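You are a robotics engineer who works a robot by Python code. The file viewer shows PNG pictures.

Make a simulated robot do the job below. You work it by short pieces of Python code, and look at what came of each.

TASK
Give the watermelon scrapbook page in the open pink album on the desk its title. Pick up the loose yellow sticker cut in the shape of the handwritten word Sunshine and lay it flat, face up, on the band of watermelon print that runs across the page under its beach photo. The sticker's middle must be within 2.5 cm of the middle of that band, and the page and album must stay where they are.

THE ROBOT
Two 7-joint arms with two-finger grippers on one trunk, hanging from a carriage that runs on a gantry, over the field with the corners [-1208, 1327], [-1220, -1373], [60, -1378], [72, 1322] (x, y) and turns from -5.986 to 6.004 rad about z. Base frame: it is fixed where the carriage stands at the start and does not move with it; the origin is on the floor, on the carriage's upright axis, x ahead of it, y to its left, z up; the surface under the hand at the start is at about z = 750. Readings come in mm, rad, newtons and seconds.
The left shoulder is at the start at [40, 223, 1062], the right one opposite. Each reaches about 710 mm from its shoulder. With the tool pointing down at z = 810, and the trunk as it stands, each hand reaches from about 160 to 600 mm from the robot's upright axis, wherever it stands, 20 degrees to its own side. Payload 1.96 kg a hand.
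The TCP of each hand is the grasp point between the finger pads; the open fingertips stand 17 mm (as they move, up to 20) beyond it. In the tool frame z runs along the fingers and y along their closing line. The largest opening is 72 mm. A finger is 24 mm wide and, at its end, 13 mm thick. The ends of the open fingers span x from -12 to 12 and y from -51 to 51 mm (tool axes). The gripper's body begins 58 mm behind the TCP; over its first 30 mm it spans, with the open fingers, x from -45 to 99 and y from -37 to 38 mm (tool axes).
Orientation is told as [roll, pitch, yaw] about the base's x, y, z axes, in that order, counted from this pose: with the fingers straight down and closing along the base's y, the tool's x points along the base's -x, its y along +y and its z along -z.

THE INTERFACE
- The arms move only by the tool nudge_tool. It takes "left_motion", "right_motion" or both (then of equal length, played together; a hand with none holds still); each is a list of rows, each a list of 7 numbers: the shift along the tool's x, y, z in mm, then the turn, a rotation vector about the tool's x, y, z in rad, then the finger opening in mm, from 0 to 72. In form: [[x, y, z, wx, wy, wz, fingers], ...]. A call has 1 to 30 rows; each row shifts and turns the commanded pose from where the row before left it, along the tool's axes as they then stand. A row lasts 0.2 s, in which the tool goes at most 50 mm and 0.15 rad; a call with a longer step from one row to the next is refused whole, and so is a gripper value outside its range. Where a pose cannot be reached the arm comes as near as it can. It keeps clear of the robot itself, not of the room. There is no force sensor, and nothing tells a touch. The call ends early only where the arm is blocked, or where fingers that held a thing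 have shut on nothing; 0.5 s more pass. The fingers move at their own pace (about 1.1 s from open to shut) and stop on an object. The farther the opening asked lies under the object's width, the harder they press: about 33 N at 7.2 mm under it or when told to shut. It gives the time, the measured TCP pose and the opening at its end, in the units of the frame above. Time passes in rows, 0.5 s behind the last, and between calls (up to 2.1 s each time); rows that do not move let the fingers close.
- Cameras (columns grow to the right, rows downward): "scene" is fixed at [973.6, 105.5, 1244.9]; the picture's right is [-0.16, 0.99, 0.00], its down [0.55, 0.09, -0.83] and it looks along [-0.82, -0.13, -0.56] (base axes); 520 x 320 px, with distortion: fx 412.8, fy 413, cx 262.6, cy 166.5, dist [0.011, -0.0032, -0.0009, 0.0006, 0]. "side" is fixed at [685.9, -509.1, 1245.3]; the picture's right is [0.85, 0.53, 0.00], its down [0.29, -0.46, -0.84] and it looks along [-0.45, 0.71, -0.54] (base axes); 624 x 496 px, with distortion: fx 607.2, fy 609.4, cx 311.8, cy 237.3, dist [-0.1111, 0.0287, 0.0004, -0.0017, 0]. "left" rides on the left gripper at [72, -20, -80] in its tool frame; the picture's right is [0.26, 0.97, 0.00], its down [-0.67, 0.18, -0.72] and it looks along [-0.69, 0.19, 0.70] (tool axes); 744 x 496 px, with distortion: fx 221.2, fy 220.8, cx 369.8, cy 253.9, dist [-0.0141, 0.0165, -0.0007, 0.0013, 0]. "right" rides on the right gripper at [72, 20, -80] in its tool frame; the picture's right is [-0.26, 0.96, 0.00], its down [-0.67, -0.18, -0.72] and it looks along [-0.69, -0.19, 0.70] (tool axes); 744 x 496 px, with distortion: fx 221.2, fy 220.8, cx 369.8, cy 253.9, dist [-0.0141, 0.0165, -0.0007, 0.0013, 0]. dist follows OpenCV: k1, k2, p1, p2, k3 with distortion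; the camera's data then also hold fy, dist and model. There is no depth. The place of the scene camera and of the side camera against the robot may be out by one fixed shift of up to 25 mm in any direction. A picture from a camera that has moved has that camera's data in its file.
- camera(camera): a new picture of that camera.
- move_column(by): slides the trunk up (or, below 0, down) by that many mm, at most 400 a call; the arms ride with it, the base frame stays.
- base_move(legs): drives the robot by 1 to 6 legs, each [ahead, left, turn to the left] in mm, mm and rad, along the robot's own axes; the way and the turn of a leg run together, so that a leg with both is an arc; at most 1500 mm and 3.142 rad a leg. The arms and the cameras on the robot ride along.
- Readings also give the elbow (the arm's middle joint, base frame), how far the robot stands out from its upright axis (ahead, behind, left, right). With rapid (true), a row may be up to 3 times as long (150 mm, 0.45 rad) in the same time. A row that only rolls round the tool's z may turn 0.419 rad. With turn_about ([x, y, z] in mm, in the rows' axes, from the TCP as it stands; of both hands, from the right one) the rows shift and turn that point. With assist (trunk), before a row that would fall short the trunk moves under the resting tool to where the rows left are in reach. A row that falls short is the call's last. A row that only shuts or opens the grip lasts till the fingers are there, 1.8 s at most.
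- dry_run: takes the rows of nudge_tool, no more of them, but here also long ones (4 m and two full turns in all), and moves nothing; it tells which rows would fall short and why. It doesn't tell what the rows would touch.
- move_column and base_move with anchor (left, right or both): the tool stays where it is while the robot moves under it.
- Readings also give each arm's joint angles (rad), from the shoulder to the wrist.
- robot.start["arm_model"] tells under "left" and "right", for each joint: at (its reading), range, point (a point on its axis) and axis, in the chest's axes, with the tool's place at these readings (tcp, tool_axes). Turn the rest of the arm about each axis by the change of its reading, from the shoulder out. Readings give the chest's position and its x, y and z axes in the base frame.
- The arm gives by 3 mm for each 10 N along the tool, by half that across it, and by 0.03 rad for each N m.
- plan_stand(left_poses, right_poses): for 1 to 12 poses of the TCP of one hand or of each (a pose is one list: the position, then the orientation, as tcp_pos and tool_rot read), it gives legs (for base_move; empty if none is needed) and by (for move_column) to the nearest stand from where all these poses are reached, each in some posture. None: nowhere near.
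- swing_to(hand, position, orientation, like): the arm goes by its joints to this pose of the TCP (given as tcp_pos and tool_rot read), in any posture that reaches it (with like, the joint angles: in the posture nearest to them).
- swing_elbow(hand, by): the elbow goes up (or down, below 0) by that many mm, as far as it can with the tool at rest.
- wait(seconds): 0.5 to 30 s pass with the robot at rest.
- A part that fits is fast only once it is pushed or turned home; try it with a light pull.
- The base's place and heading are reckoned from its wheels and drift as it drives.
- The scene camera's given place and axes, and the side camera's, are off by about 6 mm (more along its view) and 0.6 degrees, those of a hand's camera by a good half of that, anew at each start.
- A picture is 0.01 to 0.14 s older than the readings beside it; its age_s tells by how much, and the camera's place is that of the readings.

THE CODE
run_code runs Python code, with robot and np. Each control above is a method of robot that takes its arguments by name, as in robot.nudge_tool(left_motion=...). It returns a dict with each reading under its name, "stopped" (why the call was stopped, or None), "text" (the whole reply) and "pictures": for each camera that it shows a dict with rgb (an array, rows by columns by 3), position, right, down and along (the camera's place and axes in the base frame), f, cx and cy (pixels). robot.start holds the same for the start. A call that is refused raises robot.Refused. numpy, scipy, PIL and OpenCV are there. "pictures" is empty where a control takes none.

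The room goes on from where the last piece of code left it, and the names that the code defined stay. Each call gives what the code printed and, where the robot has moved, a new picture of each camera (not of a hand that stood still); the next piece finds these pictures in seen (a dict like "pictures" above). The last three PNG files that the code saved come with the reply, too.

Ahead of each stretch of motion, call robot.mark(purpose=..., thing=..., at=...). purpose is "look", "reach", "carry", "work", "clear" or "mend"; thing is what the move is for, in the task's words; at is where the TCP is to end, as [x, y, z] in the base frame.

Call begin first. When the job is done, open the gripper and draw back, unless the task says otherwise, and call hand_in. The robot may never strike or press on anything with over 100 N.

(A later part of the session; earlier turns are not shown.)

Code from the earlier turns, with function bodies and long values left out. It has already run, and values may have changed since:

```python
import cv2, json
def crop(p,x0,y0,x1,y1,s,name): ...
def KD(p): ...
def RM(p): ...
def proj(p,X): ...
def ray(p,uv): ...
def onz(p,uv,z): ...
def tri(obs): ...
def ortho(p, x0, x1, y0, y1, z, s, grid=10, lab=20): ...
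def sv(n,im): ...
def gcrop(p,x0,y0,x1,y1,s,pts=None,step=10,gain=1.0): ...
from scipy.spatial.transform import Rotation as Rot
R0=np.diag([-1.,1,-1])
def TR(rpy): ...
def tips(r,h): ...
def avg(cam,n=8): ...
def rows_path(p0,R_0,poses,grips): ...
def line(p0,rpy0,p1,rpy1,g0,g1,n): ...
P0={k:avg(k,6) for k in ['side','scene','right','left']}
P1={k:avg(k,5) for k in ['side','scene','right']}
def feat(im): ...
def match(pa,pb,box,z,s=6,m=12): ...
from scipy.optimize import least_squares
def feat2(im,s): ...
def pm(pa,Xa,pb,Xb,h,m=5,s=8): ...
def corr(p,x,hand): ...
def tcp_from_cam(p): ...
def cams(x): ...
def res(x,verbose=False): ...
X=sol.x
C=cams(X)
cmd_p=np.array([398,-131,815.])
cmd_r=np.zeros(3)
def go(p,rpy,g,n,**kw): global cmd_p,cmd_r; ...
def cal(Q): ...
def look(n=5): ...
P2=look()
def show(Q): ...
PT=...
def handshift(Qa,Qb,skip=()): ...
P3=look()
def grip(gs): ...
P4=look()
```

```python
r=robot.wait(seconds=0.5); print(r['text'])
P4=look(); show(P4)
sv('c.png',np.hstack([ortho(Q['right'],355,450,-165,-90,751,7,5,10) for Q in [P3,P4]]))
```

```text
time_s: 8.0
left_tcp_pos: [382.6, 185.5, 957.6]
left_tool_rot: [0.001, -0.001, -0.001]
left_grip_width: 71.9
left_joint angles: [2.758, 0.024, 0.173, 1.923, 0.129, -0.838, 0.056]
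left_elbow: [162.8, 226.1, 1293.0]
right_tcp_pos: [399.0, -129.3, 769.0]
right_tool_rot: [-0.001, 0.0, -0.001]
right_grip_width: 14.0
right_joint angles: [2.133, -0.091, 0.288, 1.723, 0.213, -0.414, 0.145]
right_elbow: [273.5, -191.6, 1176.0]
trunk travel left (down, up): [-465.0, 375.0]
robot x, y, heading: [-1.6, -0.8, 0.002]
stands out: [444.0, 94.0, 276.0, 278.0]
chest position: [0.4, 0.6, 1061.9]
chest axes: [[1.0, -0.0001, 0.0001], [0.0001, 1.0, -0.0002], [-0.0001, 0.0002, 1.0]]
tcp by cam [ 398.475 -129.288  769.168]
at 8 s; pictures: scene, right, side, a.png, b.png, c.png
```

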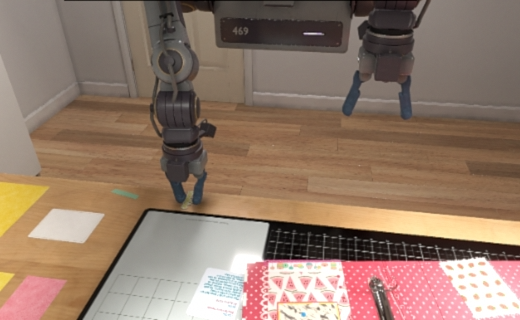

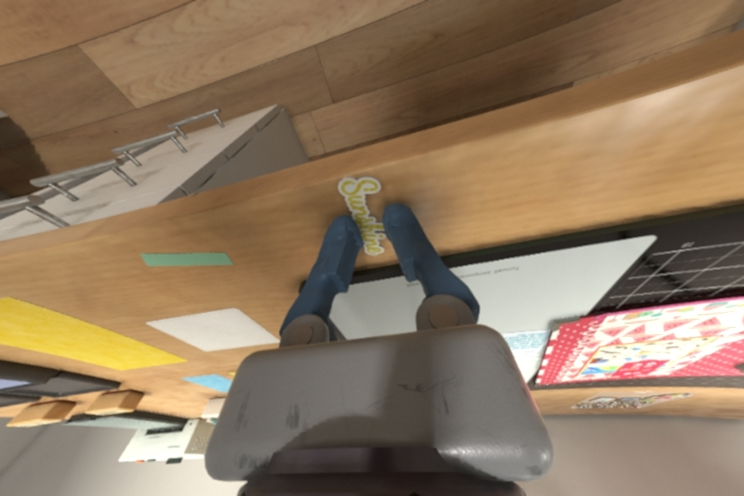

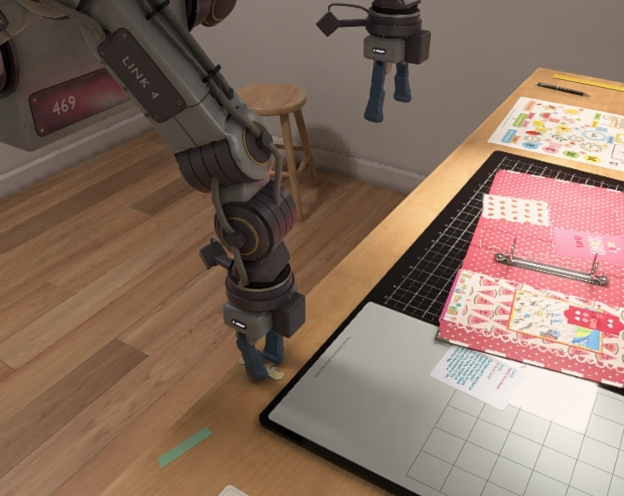

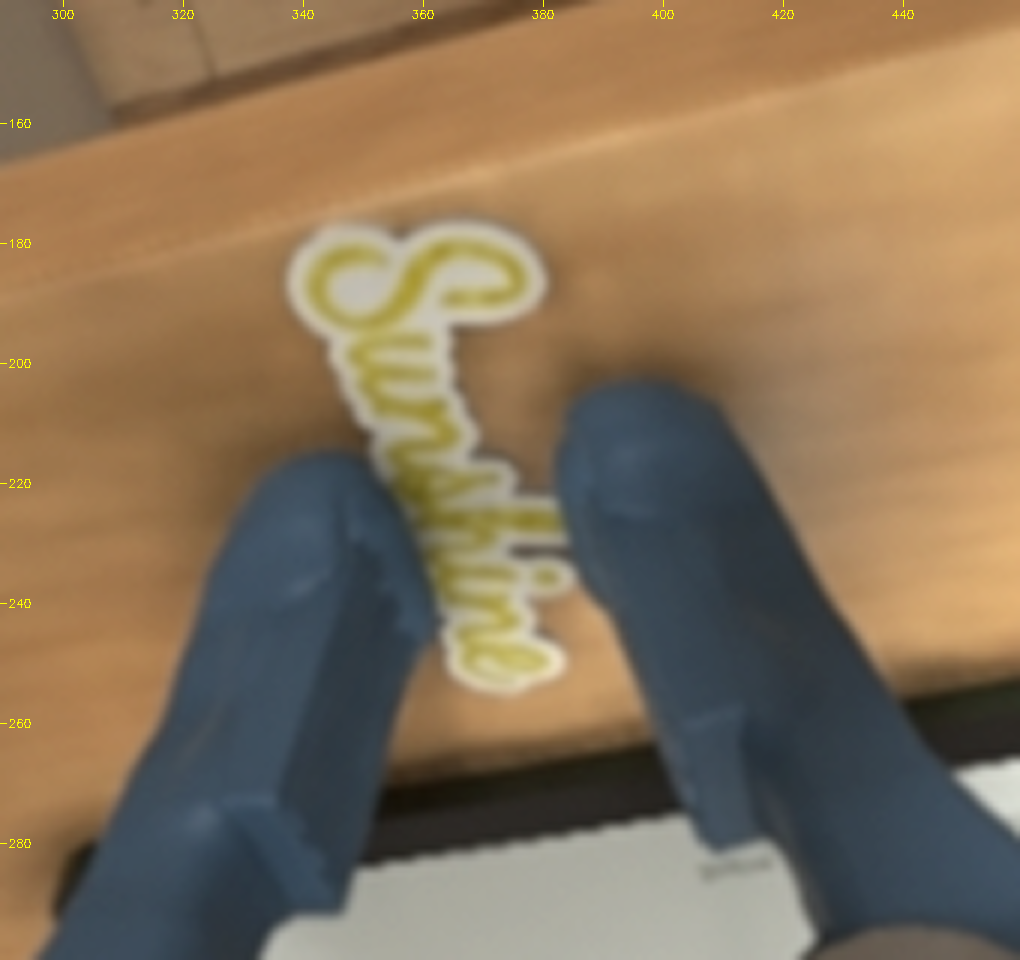

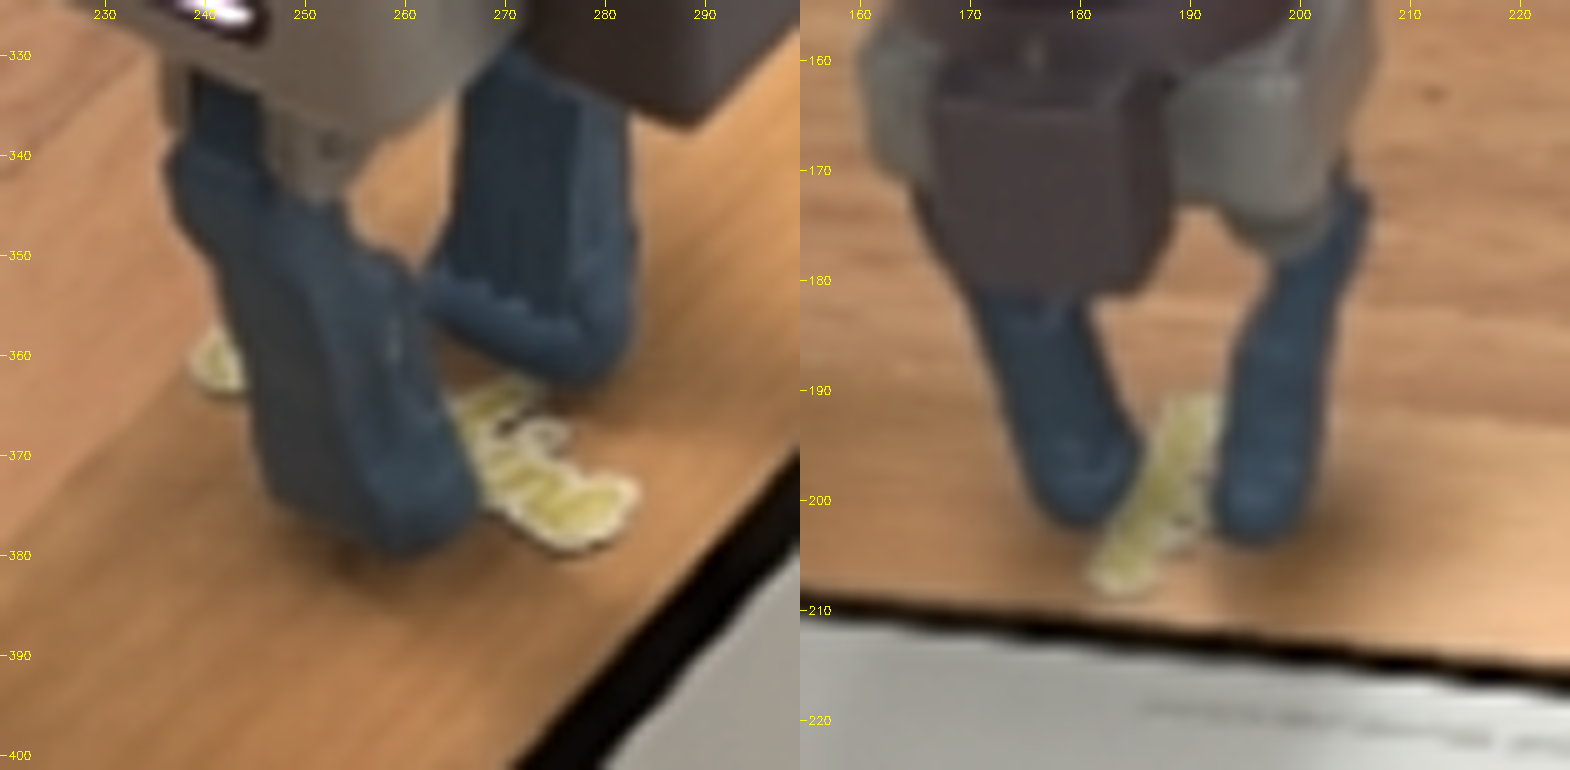

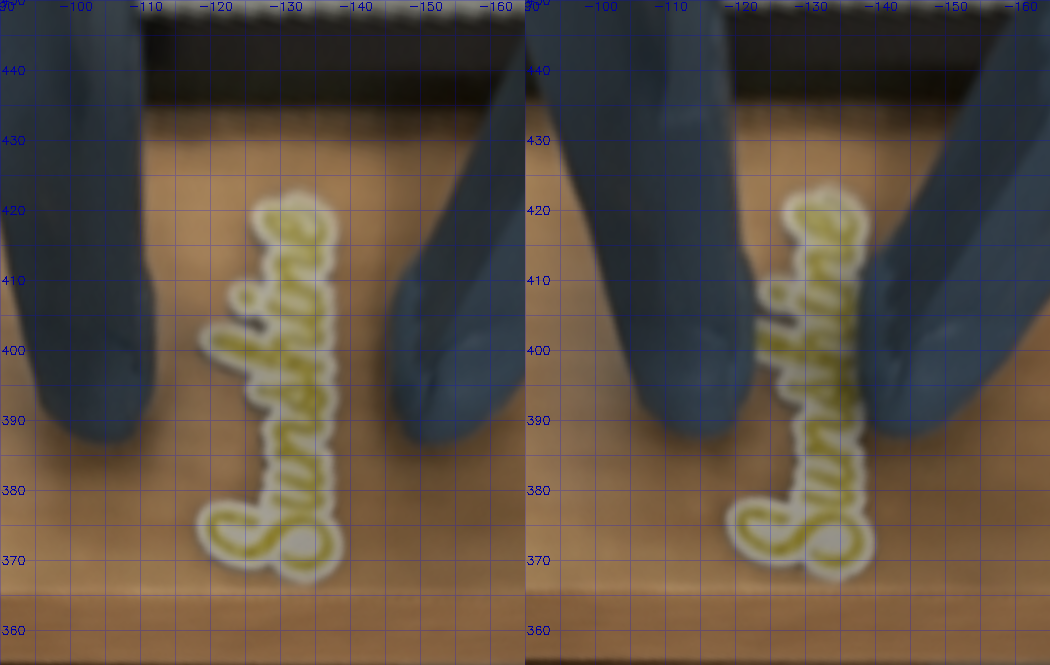

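```python
r5=grip([10,10,10])
P5=look(); show(P5); print(handshift(P4,P5,skip=(0,)))
```

```text
None [399.0, -128.8, 768.8] [-0.001, 0.002, -0.001] 11.1
tcp by cam [ 398.476 -128.842  768.958]
(array([ 0.024,  0.935, -0.178, -0.   ,  0.001, -0.001]), 7, np.float64(0.44516127717835735))
at 9 s; pictures: scene, side, a.png, b.png
```

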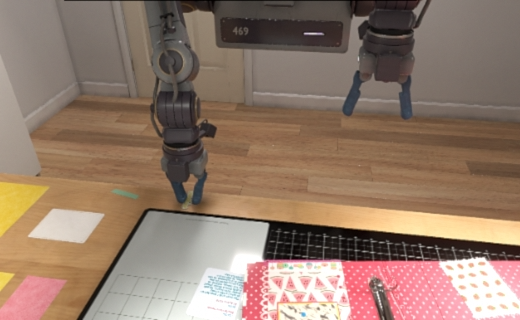

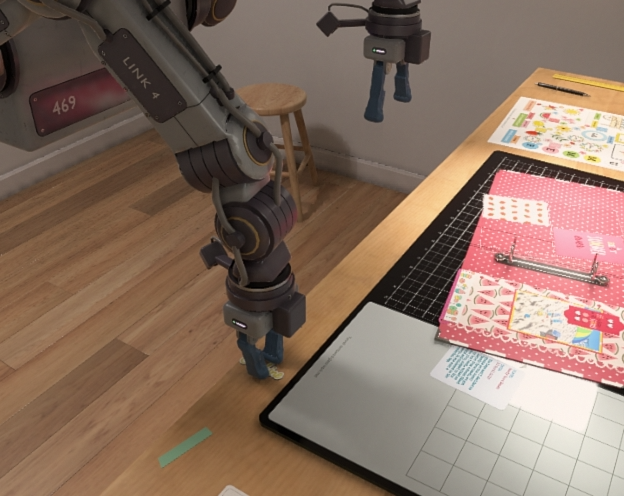

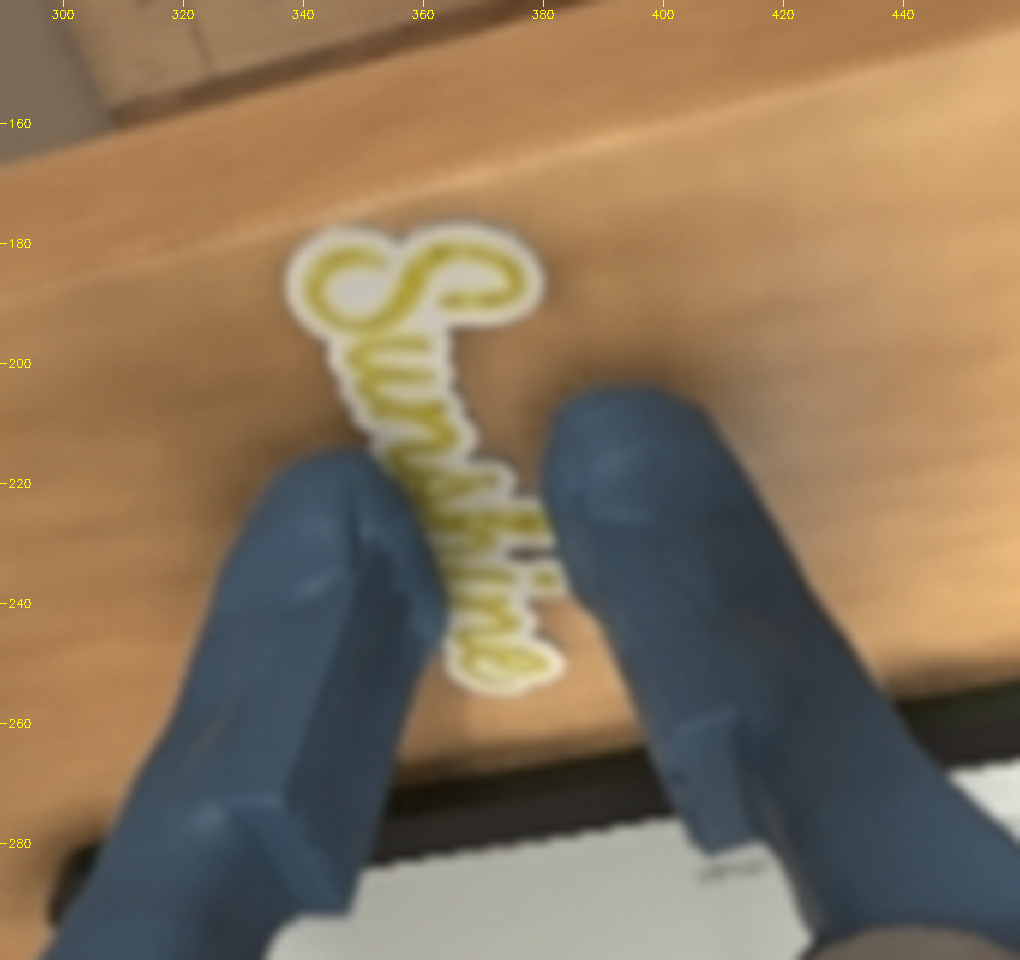

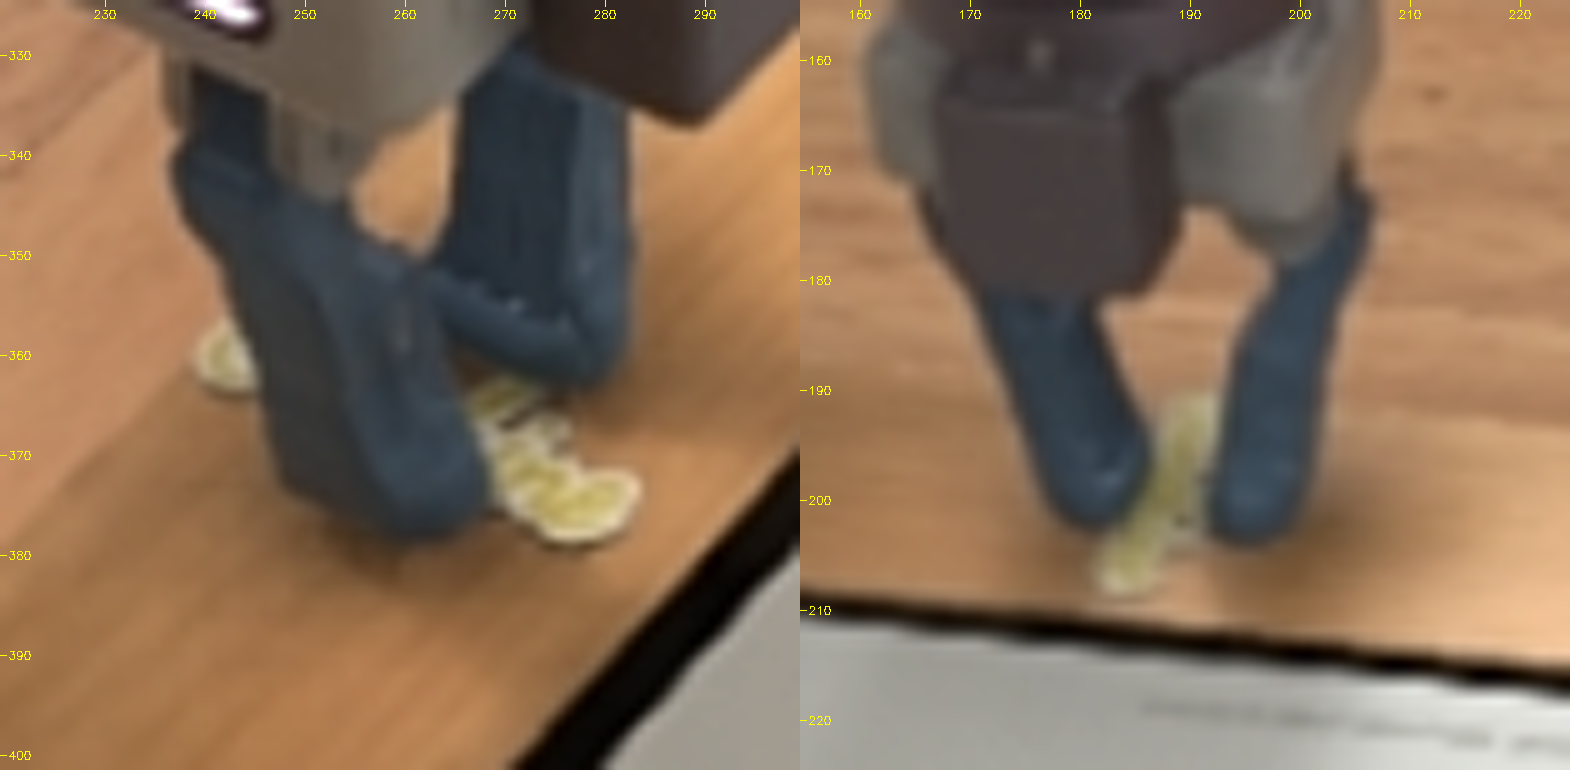

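```python
robot.mark(purpose='carry',thing='yellow Sunshine sticker',at=[575,96,780])
r6=go([401,-128,784],[0,0,0],10,5)
P6=look(); show(P6)
```

```text
None [400.3, -129.2, 785.2] [-0.001, 0.002, -0.001] 11.1 [2.178, -0.086, 0.297, 1.737, 0.215, -0.445, 0.147] [0.3, 0.9, 1061.8]
tcp by cam [ 399.224 -128.553  783.644]
at 10 s; pictures: scene, right, side, a.png, b.png
```

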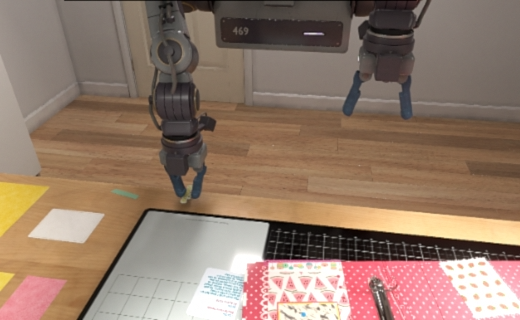

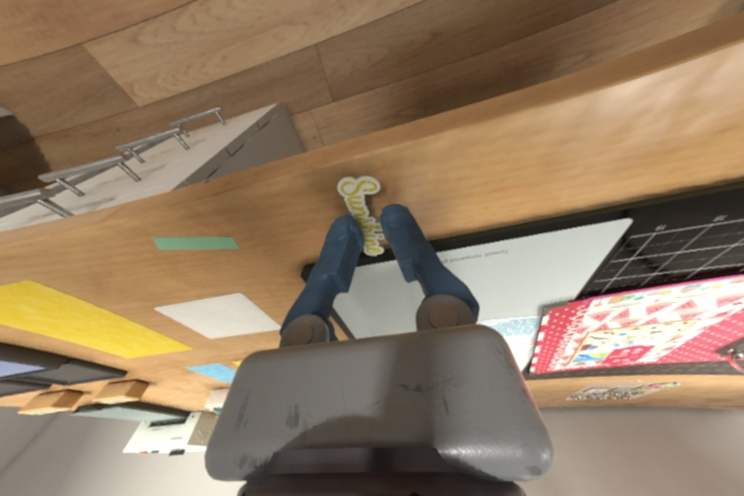

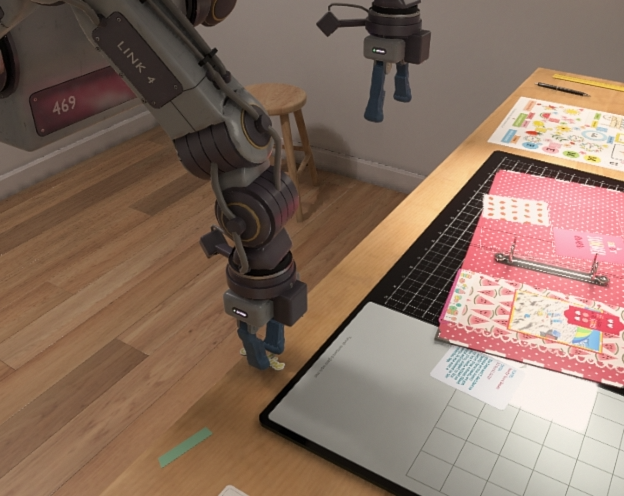

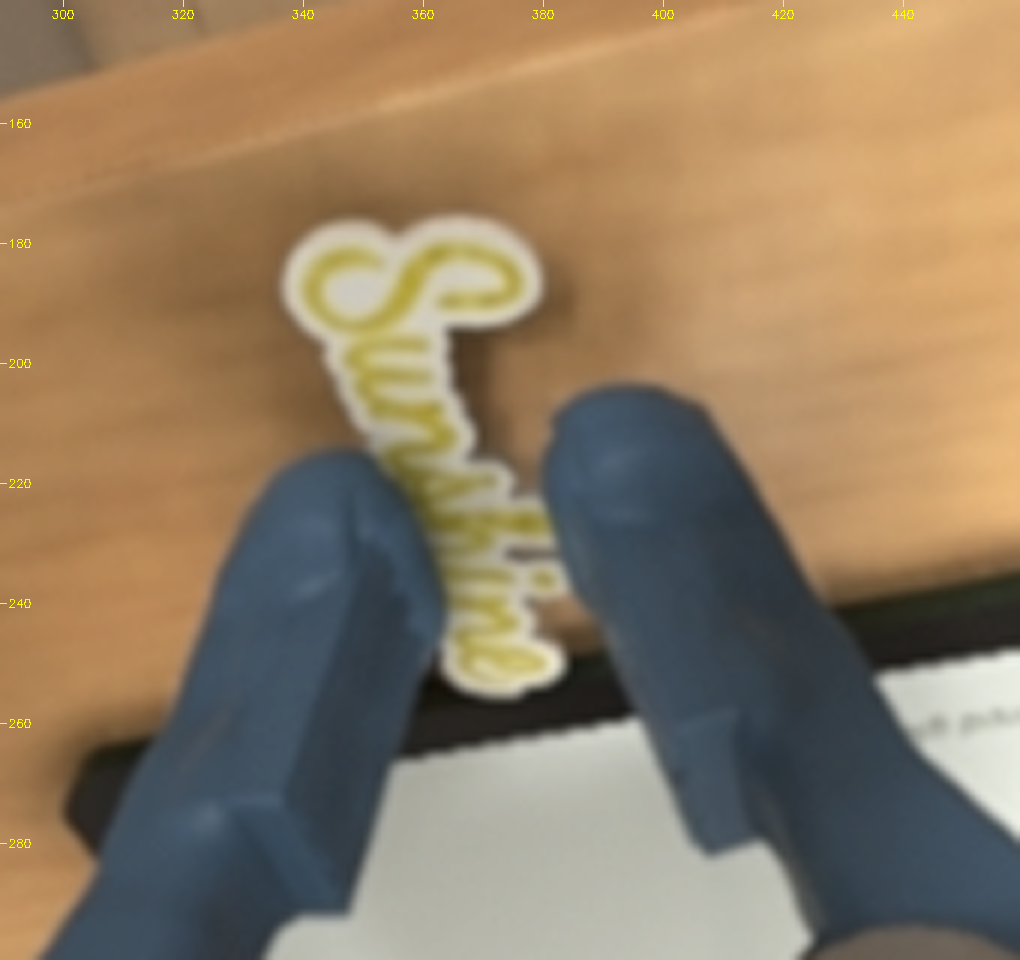

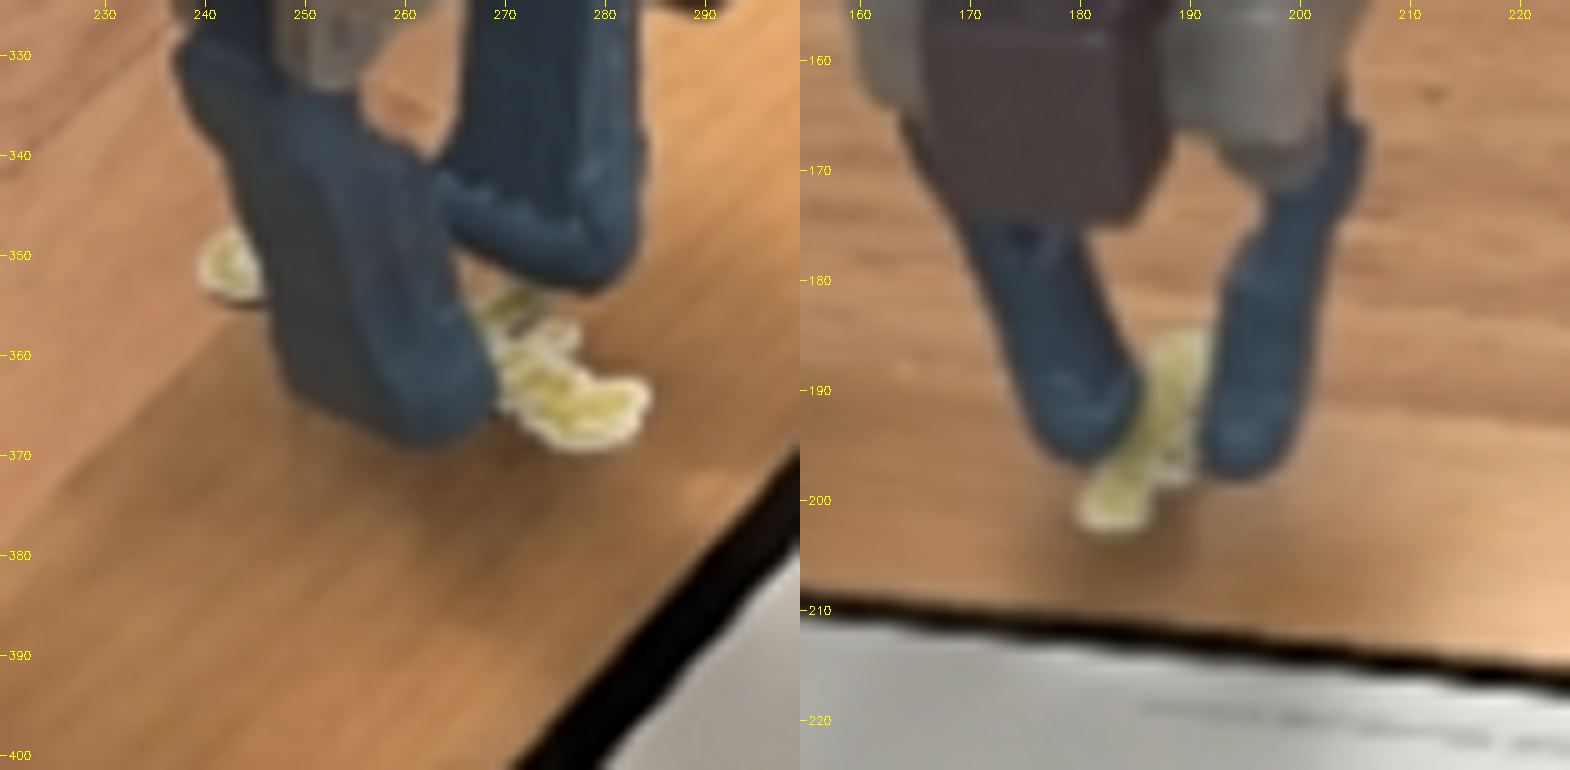

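```python
def smooth(t): t=np.clip(t,0,1); return t*t*(3-2*t)
n=16; t=np.arange(1,n+1)/n
p0=cmd_p.copy(); p1=np.array([522,-118,799.]); yaw=-1.43
ps=[(np.r_[p0[:2]+(p1-p0)[:2]*smooth(k),p0[2]+(p1[2]-p0[2])*smooth(k*3.5)],TR([0,0,yaw*smooth(k)])) for k in t]
rows=rows_path(p0,TR(cmd_r),ps,[10]*n)
d=robot.dry_run(right_motion=rows+[[0,0,22,0,0,0,10],[0,8,0,0,0,0,10]])['text']; print(d)
if 'every row is in reach' in d:
    robot.mark(purpose='carry',thing='yellow Sunshine sticker',at=[575,94,780])
    r7=robot.nudge_tool(right_motion=rows); print(r7['text']); cmd_p=p1; cmd_r=np.array([0,0,yaw])
    P7=look(); sv('a.png',gcrop(P7['right'],290,140,460,300,6,step=20))
```

```text
every row is in reach
time_s: 13.8
left_tcp_pos: [382.4, 185.8, 957.5]
left_tool_rot: [0.001, -0.001, -0.001]
left_grip_width: 71.9
left_joint angles: [2.758, 0.024, 0.173, 1.923, 0.129, -0.838, 0.056]
left_elbow: [162.8, 226.1, 1293.0]
right_tcp_pos: [520.9, -118.7, 799.7]
right_tool_rot: [0.0, 0.001, -1.428]
right_grip_width: 11.1
right_joint angles: [1.813, -0.131, 0.41, 0.841, 0.609, -0.895, 1.159]
right_elbow: [295.7, -179.6, 1099.7]
right joints allow a turn about the tool's z of: [2.269, -5.585]
trunk travel left (down, up): [-465.0, 375.0]
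robot x, y, heading: [-1.6, -0.8, 0.002]
stands out: [566.0, 94.0, 276.0, 280.0]
chest position: [0.3, 0.9, 1061.9]
chest axes: [[1.0, 0.0, 0.0], [0.0, 1.0, 0.0], [0.0, 0.0, 1.0]]
tcp by cam [ 522.192 -120.024  797.43 ]
at 14 s; pictures: scene, right, side, a.png
```

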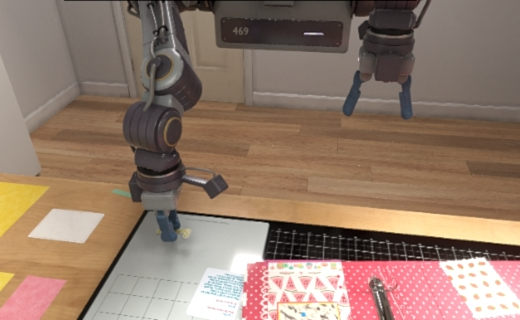

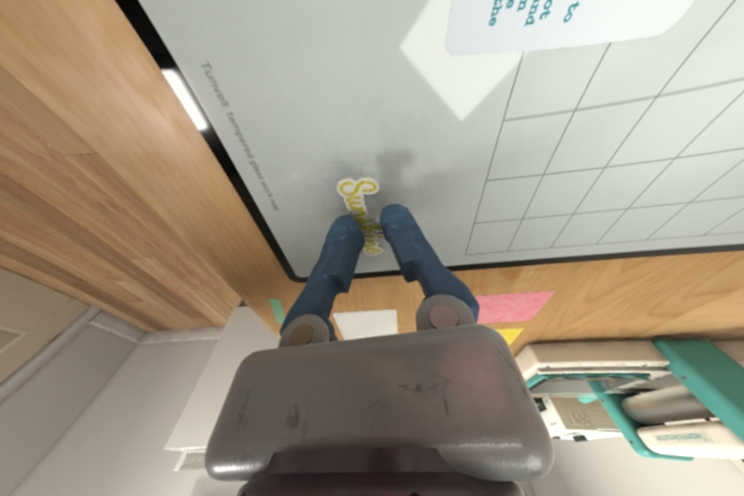

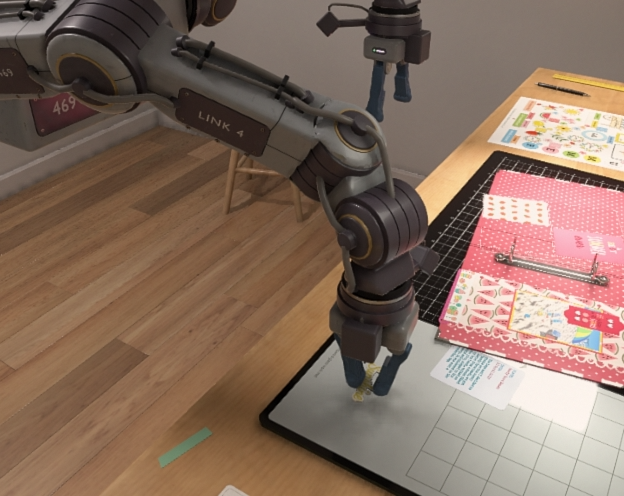

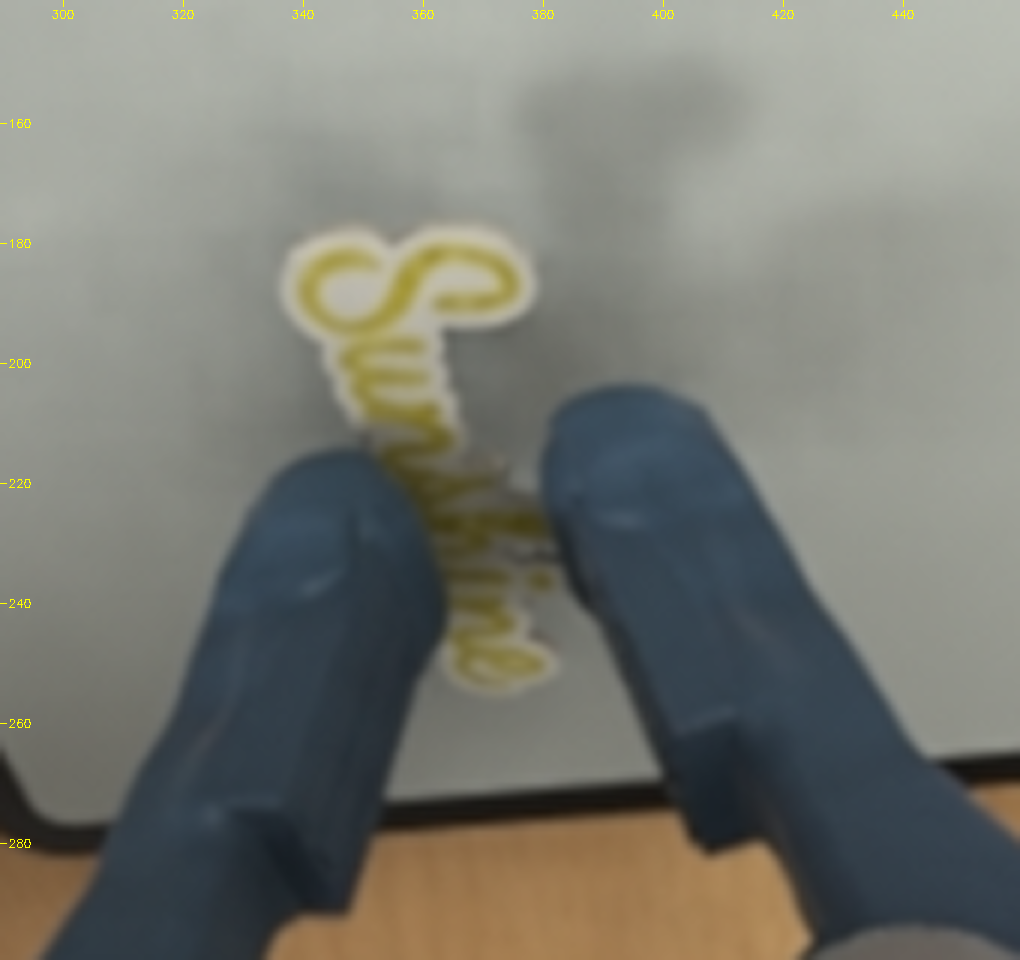

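```python
robot.mark(purpose='carry',thing='yellow Sunshine sticker',at=[575,94,780])
r8=robot.base_move(legs=[[53,213,0]]); print(r8['text'])
P8=look(); sv('a.png',gcrop(P8['right'],230,90,530,320,4,step=20))
sv('b.png',np.hstack([ortho(P8[k],500,660,10,180,760,3,10,20) for k in ['right','side','scene']]))
sv('c.png',np.hstack([gcrop(P8['side'],440,230,560,350,6),gcrop(P8['scene'],265,230,355,320,8)]))
```

```text
time_s: 17.4
left_tcp_pos: [435.5, 396.5, 958.2]
left_tool_rot: [0.001, -0.001, -0.001]
left_grip_width: 71.9
left_joint angles: [2.758, 0.024, 0.173, 1.923, 0.129, -0.838, 0.056]
left_elbow: [213.8, 434.2, 1295.0]
right_tcp_pos: [573.6, 91.2, 799.3]
right_tool_rot: [0.001, -0.001, -1.428]
right_grip_width: 9.8
right_joint angles: [1.817, -0.131, 0.41, 0.843, 0.611, -0.895, 1.159]
right_elbow: [348.5, 32.1, 1099.0]
trunk travel left (down, up): [-465.0, 375.0]
robot x, y, heading: [55.2, 208.8, 0.003]
stands out: [566.0, 94.0, 276.0, 280.0]
chest position: [53.2, 209.1, 1062.3]
chest axes: [[1.0, 0.0001, 0.0], [-0.0001, 1.0, 0.0], [0.0, 0.0, 1.0]]
stopped in leg 1: the held thing left the tool; the commanded pose is now the measured one
tcp by cam [574.555  89.867 799.025]
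at 17 s; pictures: scene, right, left, side, a.png, b.png, c.png
```

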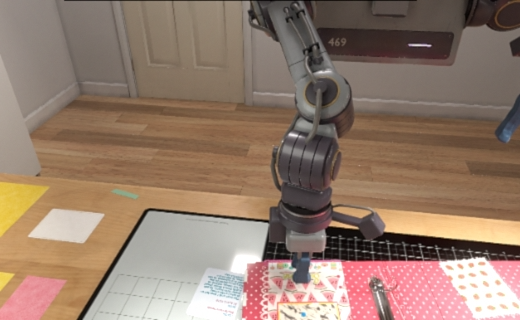

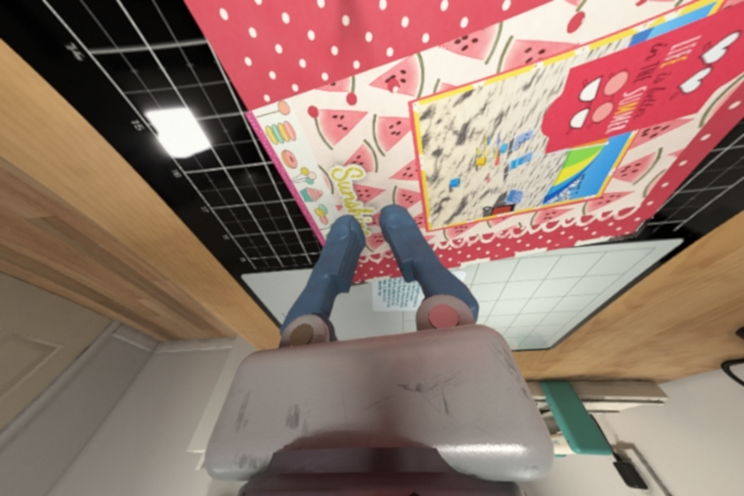

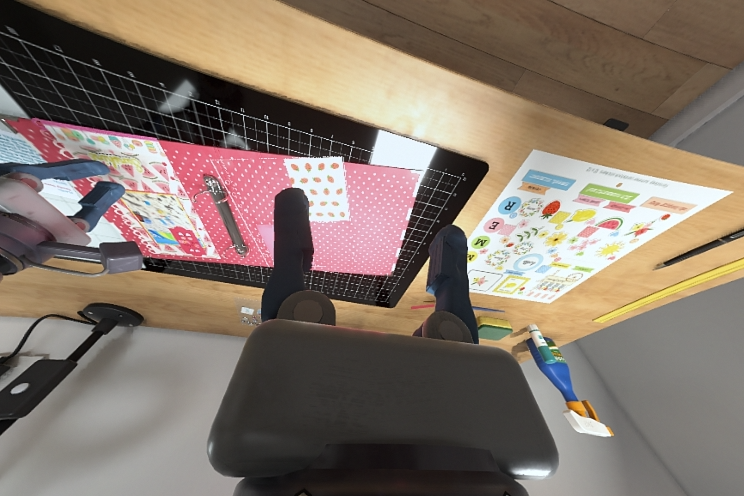

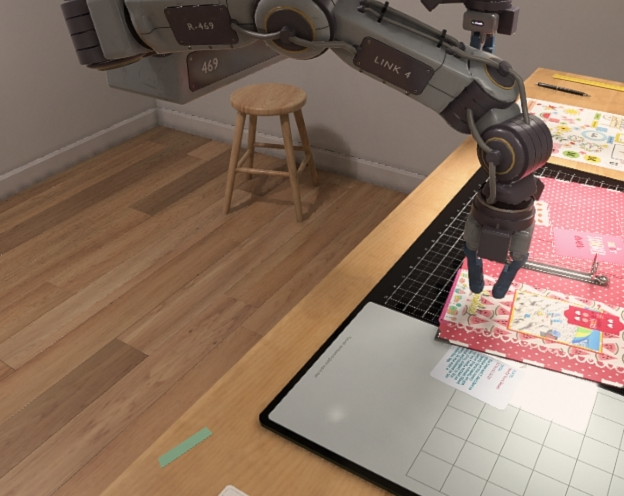

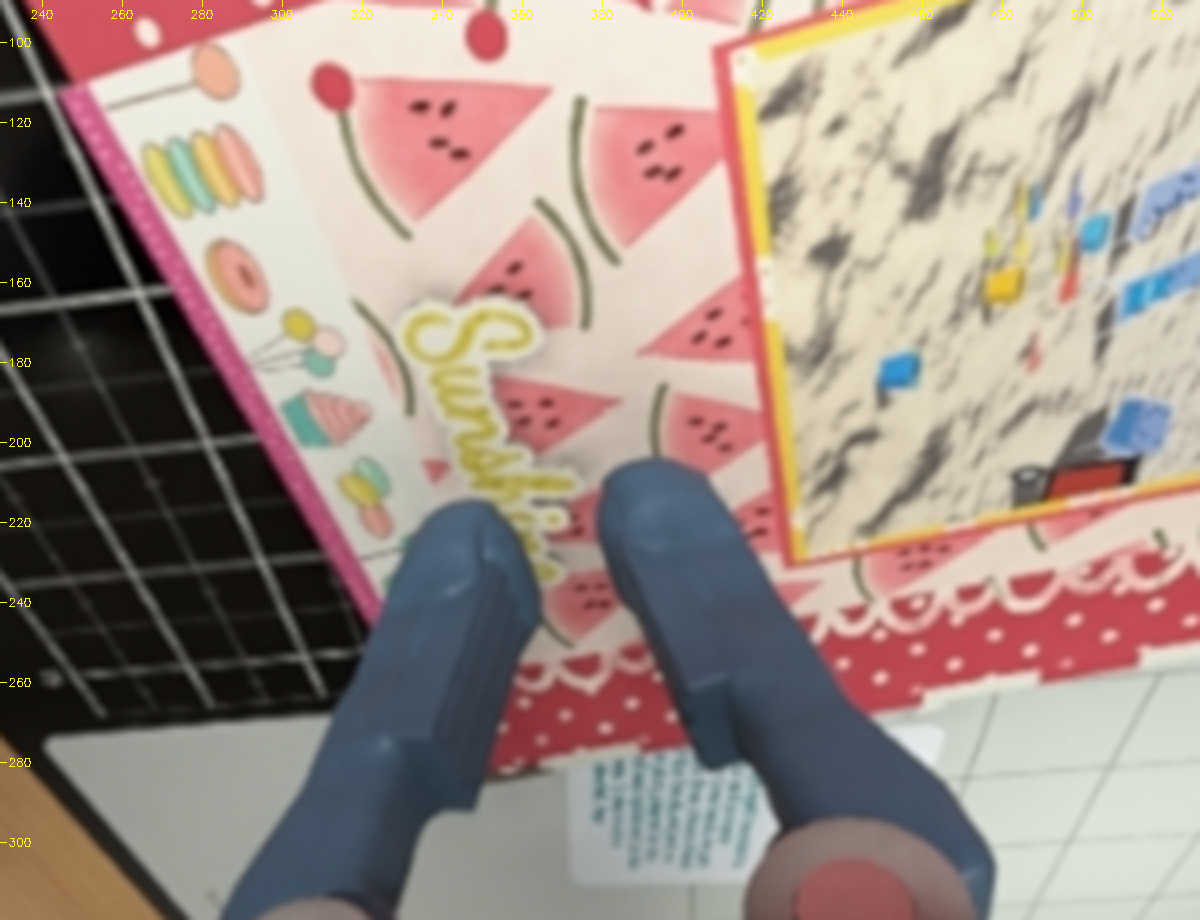

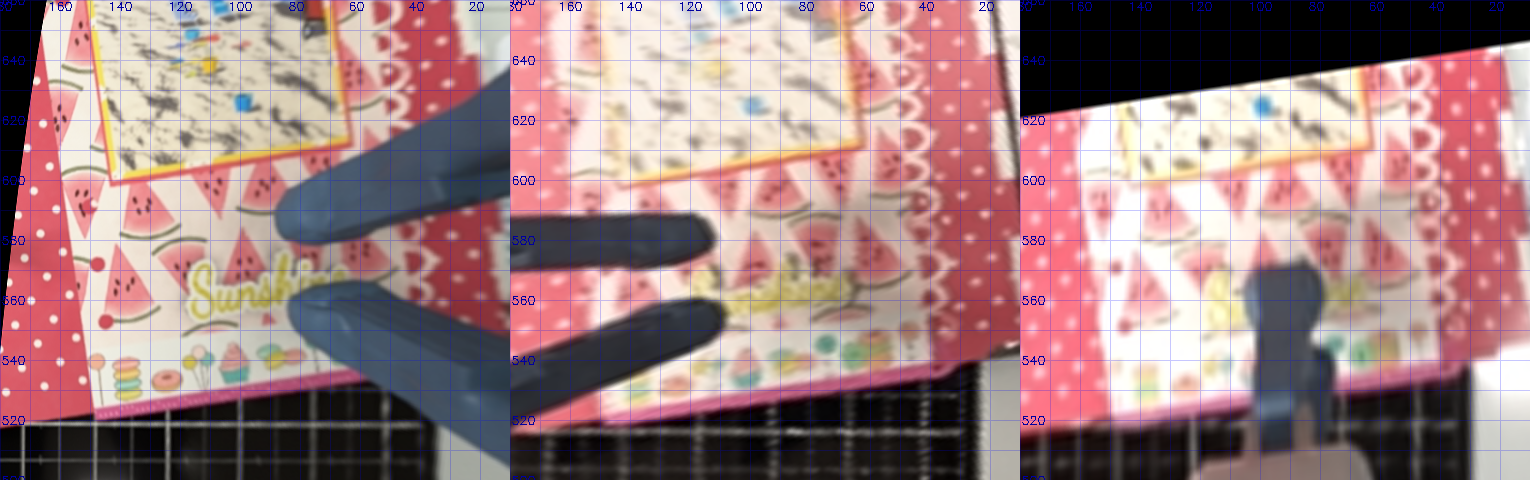

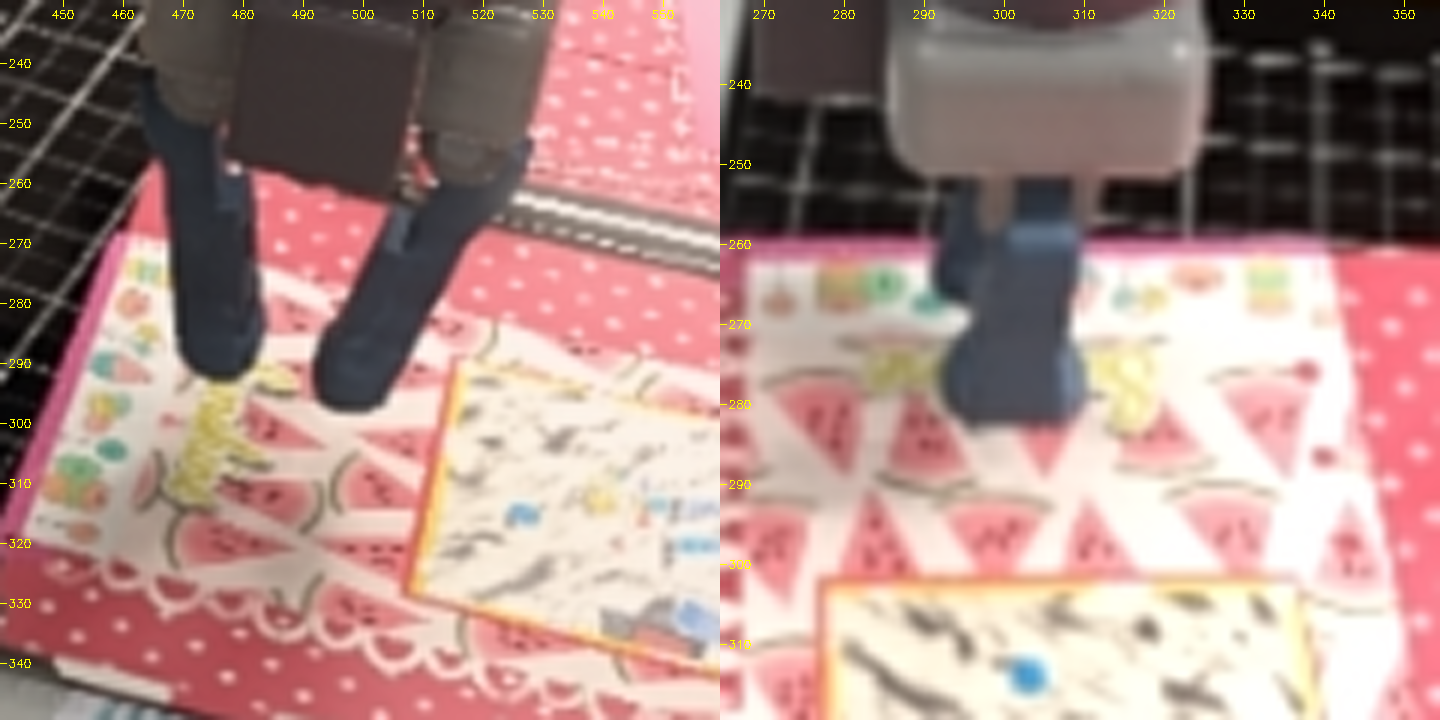

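```python
P8.update(cal({'left':avg('left',5)}))
C0=cal(P0)
sv('a.png',np.vstack([np.hstack([ortho(P8[k],535,615,50,140,761.5,7,10,10) for k in ks]) for ks in (['right','left'],['side','scene'])]))
for k,pts in {'side':[([680,110,760],(25,30)),([630,90,760],(14,25)),([548,30,760],(14,20)),([660,305,760],(20,20))],'scene':[([607,125,760],(12,25)),([535,135,760],(16,18)),([580,45,760],(25,14)),([530,340,760],(25,25))]}.items():
    for Xw,h in pts: print(k,Xw,pm(C0[k],Xw,P8[k],Xw,h)[1:])
sv('b.png',gcrop(P8['left'],40,115,200,215,7))
```

```text
side [680, 110, 760] (array([-0., -0.,  0.]), np.float32(0.9999322))
side [630, 90, 760] (array([-0., -0.,  0.]), np.float32(0.9989879))
side [548, 30, 760] (array([-0., -0.,  0.]), np.float32(0.9880302))
side [660, 305, 760] (array([-0., -0.,  0.]), np.float32(0.9977746))
scene [607, 125, 760] (array([-0., -0.,  0.]), np.float32(0.9916739))
scene [535, 135, 760] (array([-0.   ,  0.125,  0.   ]), np.float32(0.9980732))
scene [580, 45, 760] (array([-0.   , -0.125,  0.   ]), np.float32(0.9903213))
scene [530, 340, 760] (array([-0., -0.,  0.]), np.float32(0.99953175))
at 17 s; pictures: a.png, b.png
```

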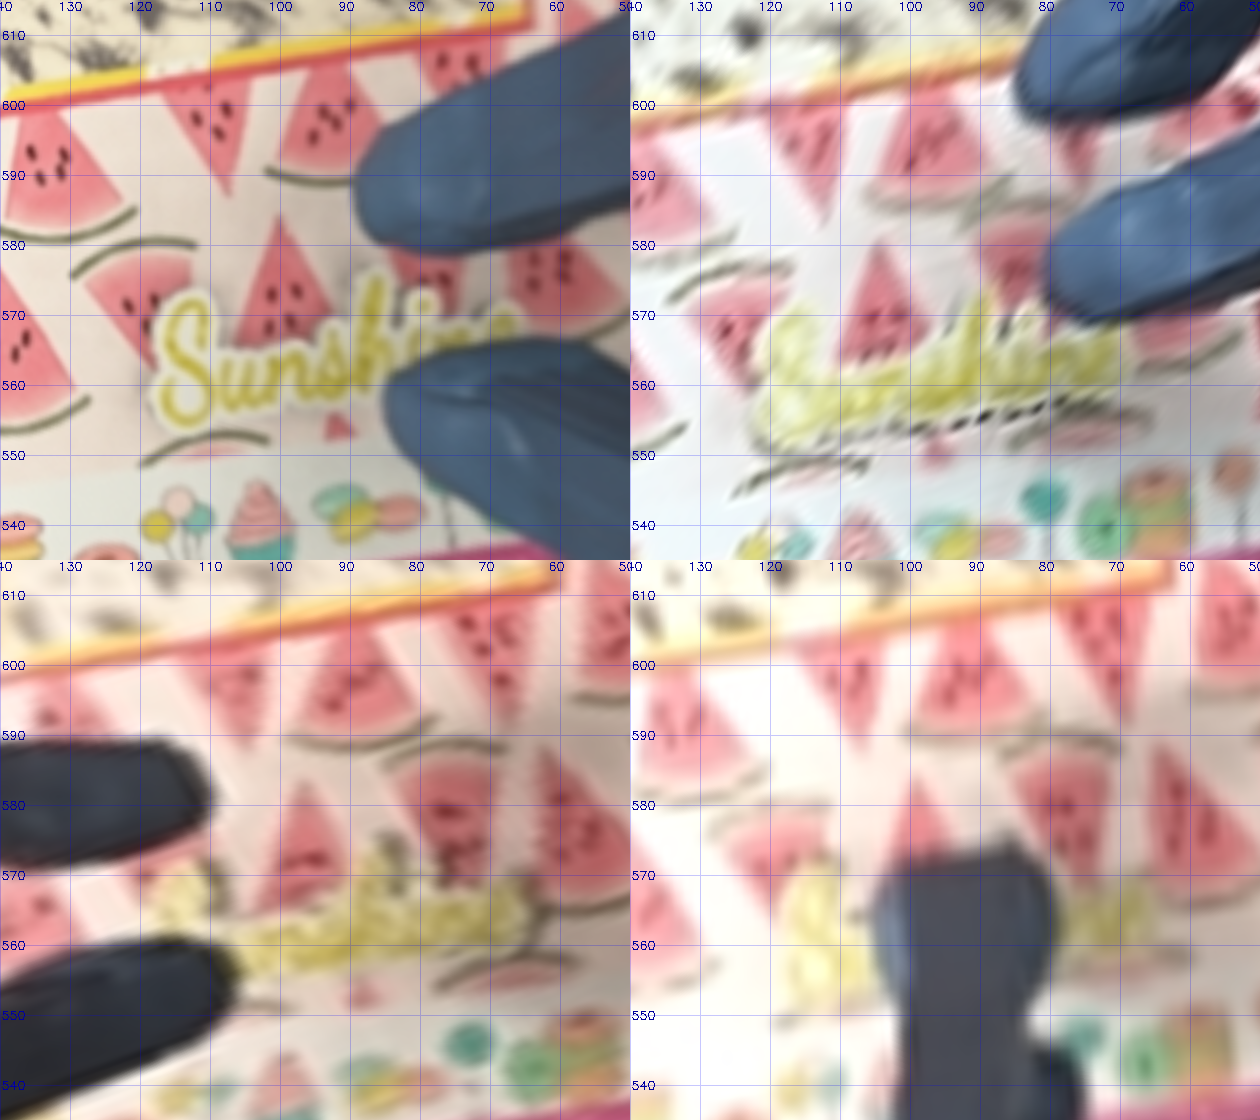

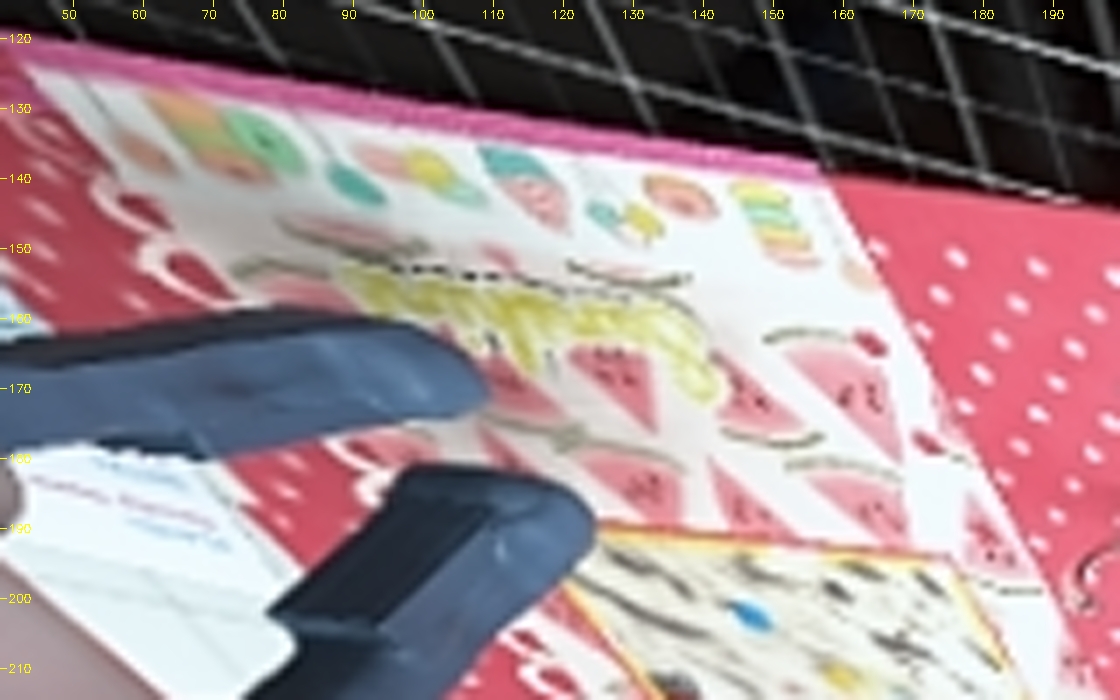

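```python
from scipy.ndimage import map_coordinates, gaussian_filter
from scipy.optimize import minimize
def yel(p):
    f=p['rgb'].astype(float); s=f.sum(2)+30
    y=(f[...,1]-f[...,2])/s-1.0*np.clip((f[...,0]-f[...,1])/s-0.03,0,1)
    return np.clip(y,0.02,1)
Y1=yel(P1['right']); gx,gy=np.meshgrid(np.arange(368,424,.4),np.arange(-139,-117,.4),indexing='ij')
Gw=np.c_[gx.ravel(),gy.ravel(),np.full(gx.size,750.4)]
uv=proj(C['r1'],Gw); tv=map_coordinates(Y1,[uv[:,1],uv[:,0]],order=1)
mk=cv2.dilate((tv.reshape(gx.shape)>0.13).astype(np.uint8),np.ones((5,5),np.uint8)).ravel()>0
Lp=Gw[mk]-[396,-128,750.4]; tv=tv[mk]
def fitstk(p,x0,fixz=None):
    Y=yel(p); f=p['rgb'].astype(float); fin=cv2.dilate((f[...,2]>f[...,0]+5).astype(np.uint8),np.ones((5,5),np.uint8))
    def pts(x): return proj(p,Lp@Rot.from_euler('z',x[3]/30).as_matrix().T+[x[0],x[1],x[2] if fixz is None else fixz])
    def cost(x):
        uv=pts(x); v=map_coordinates(Y,[uv[:,1],uv[:,0]],order=1); return -np.corrcoef(v[ok],tv[ok])[0,1]
    x=np.array(x0,float); x[3]*=30
    for it in range(2):
        uv=pts(x).round().astype(int); ok=fin[uv[:,1],uv[:,0]]==0
        s=minimize(cost,x,method='Nelder-Mead',options=dict(initial_simplex=x+np.vstack([np.zeros(4),np.eye(4)]),xatol=.01,fatol=1e-6,maxiter=2000)); x=s.x.copy()
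    x[3]/=30
    if fixz is not None: x[2]=fixz
    t,R=tcp_from_cam(p); return x,-s.fun,R.T@(x[:3]-t),x[3]-Rot.from_matrix(R@R0).as_euler('xyz')[2]
print(fitstk(P2['right'],[395,-128,751,0]))
print(fitstk(P3['right'],[395,-128,751,0]))
print(fitstk(P5['right'],[396,-128.5,751,0]))
print(fitstk(P5['right'],[396,-128.5,751,0],751))
print(fitstk(P8['right'],[566.5,91.5,761.5,-1.43]))
print(fitstk(P8['right'],[566.5,91.5,761.5,-1.43],761.9))
```

```text
(array([ 395.07 , -128.281,  749.752,   -0.   ]), np.float64(0.9633260739681826), array([-2.075, -1.517, 25.499]), np.float64(-0.005331337382503428))
(array([ 395.561, -128.59 ,  749.964,    0.001]), np.float64(0.9509613020494062), array([-2.108, -1.482, 22.214]), np.float64(-0.004264213188002516))
(array([ 395.563, -128.89 ,  750.899,    0.002]), np.float64(0.9202371614938644), array([-1.533, -1.261, 20.872]), np.float64(-0.0029619827950139272))
(array([ 395.499, -128.862,  751.   ,    0.001]), np.float64(0.9201139871510529), array([-1.469, -1.233, 20.772]), np.float64(-0.00305800336859629))
(array([566.177,  91.039, 760.354,  -1.429]), np.float64(0.9782765021689003), array([-2.128, -9.546, 41.402]), np.float64(-0.006513724854193104))
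(array([566.501,  91.916, 761.9  ,  -1.428]), np.float64(0.9623316797878022), array([-1.301, -9.082, 39.864]), np.float64(-0.0058059961963210505))
at 17 s; pictures: none, as the robot has not moved
```

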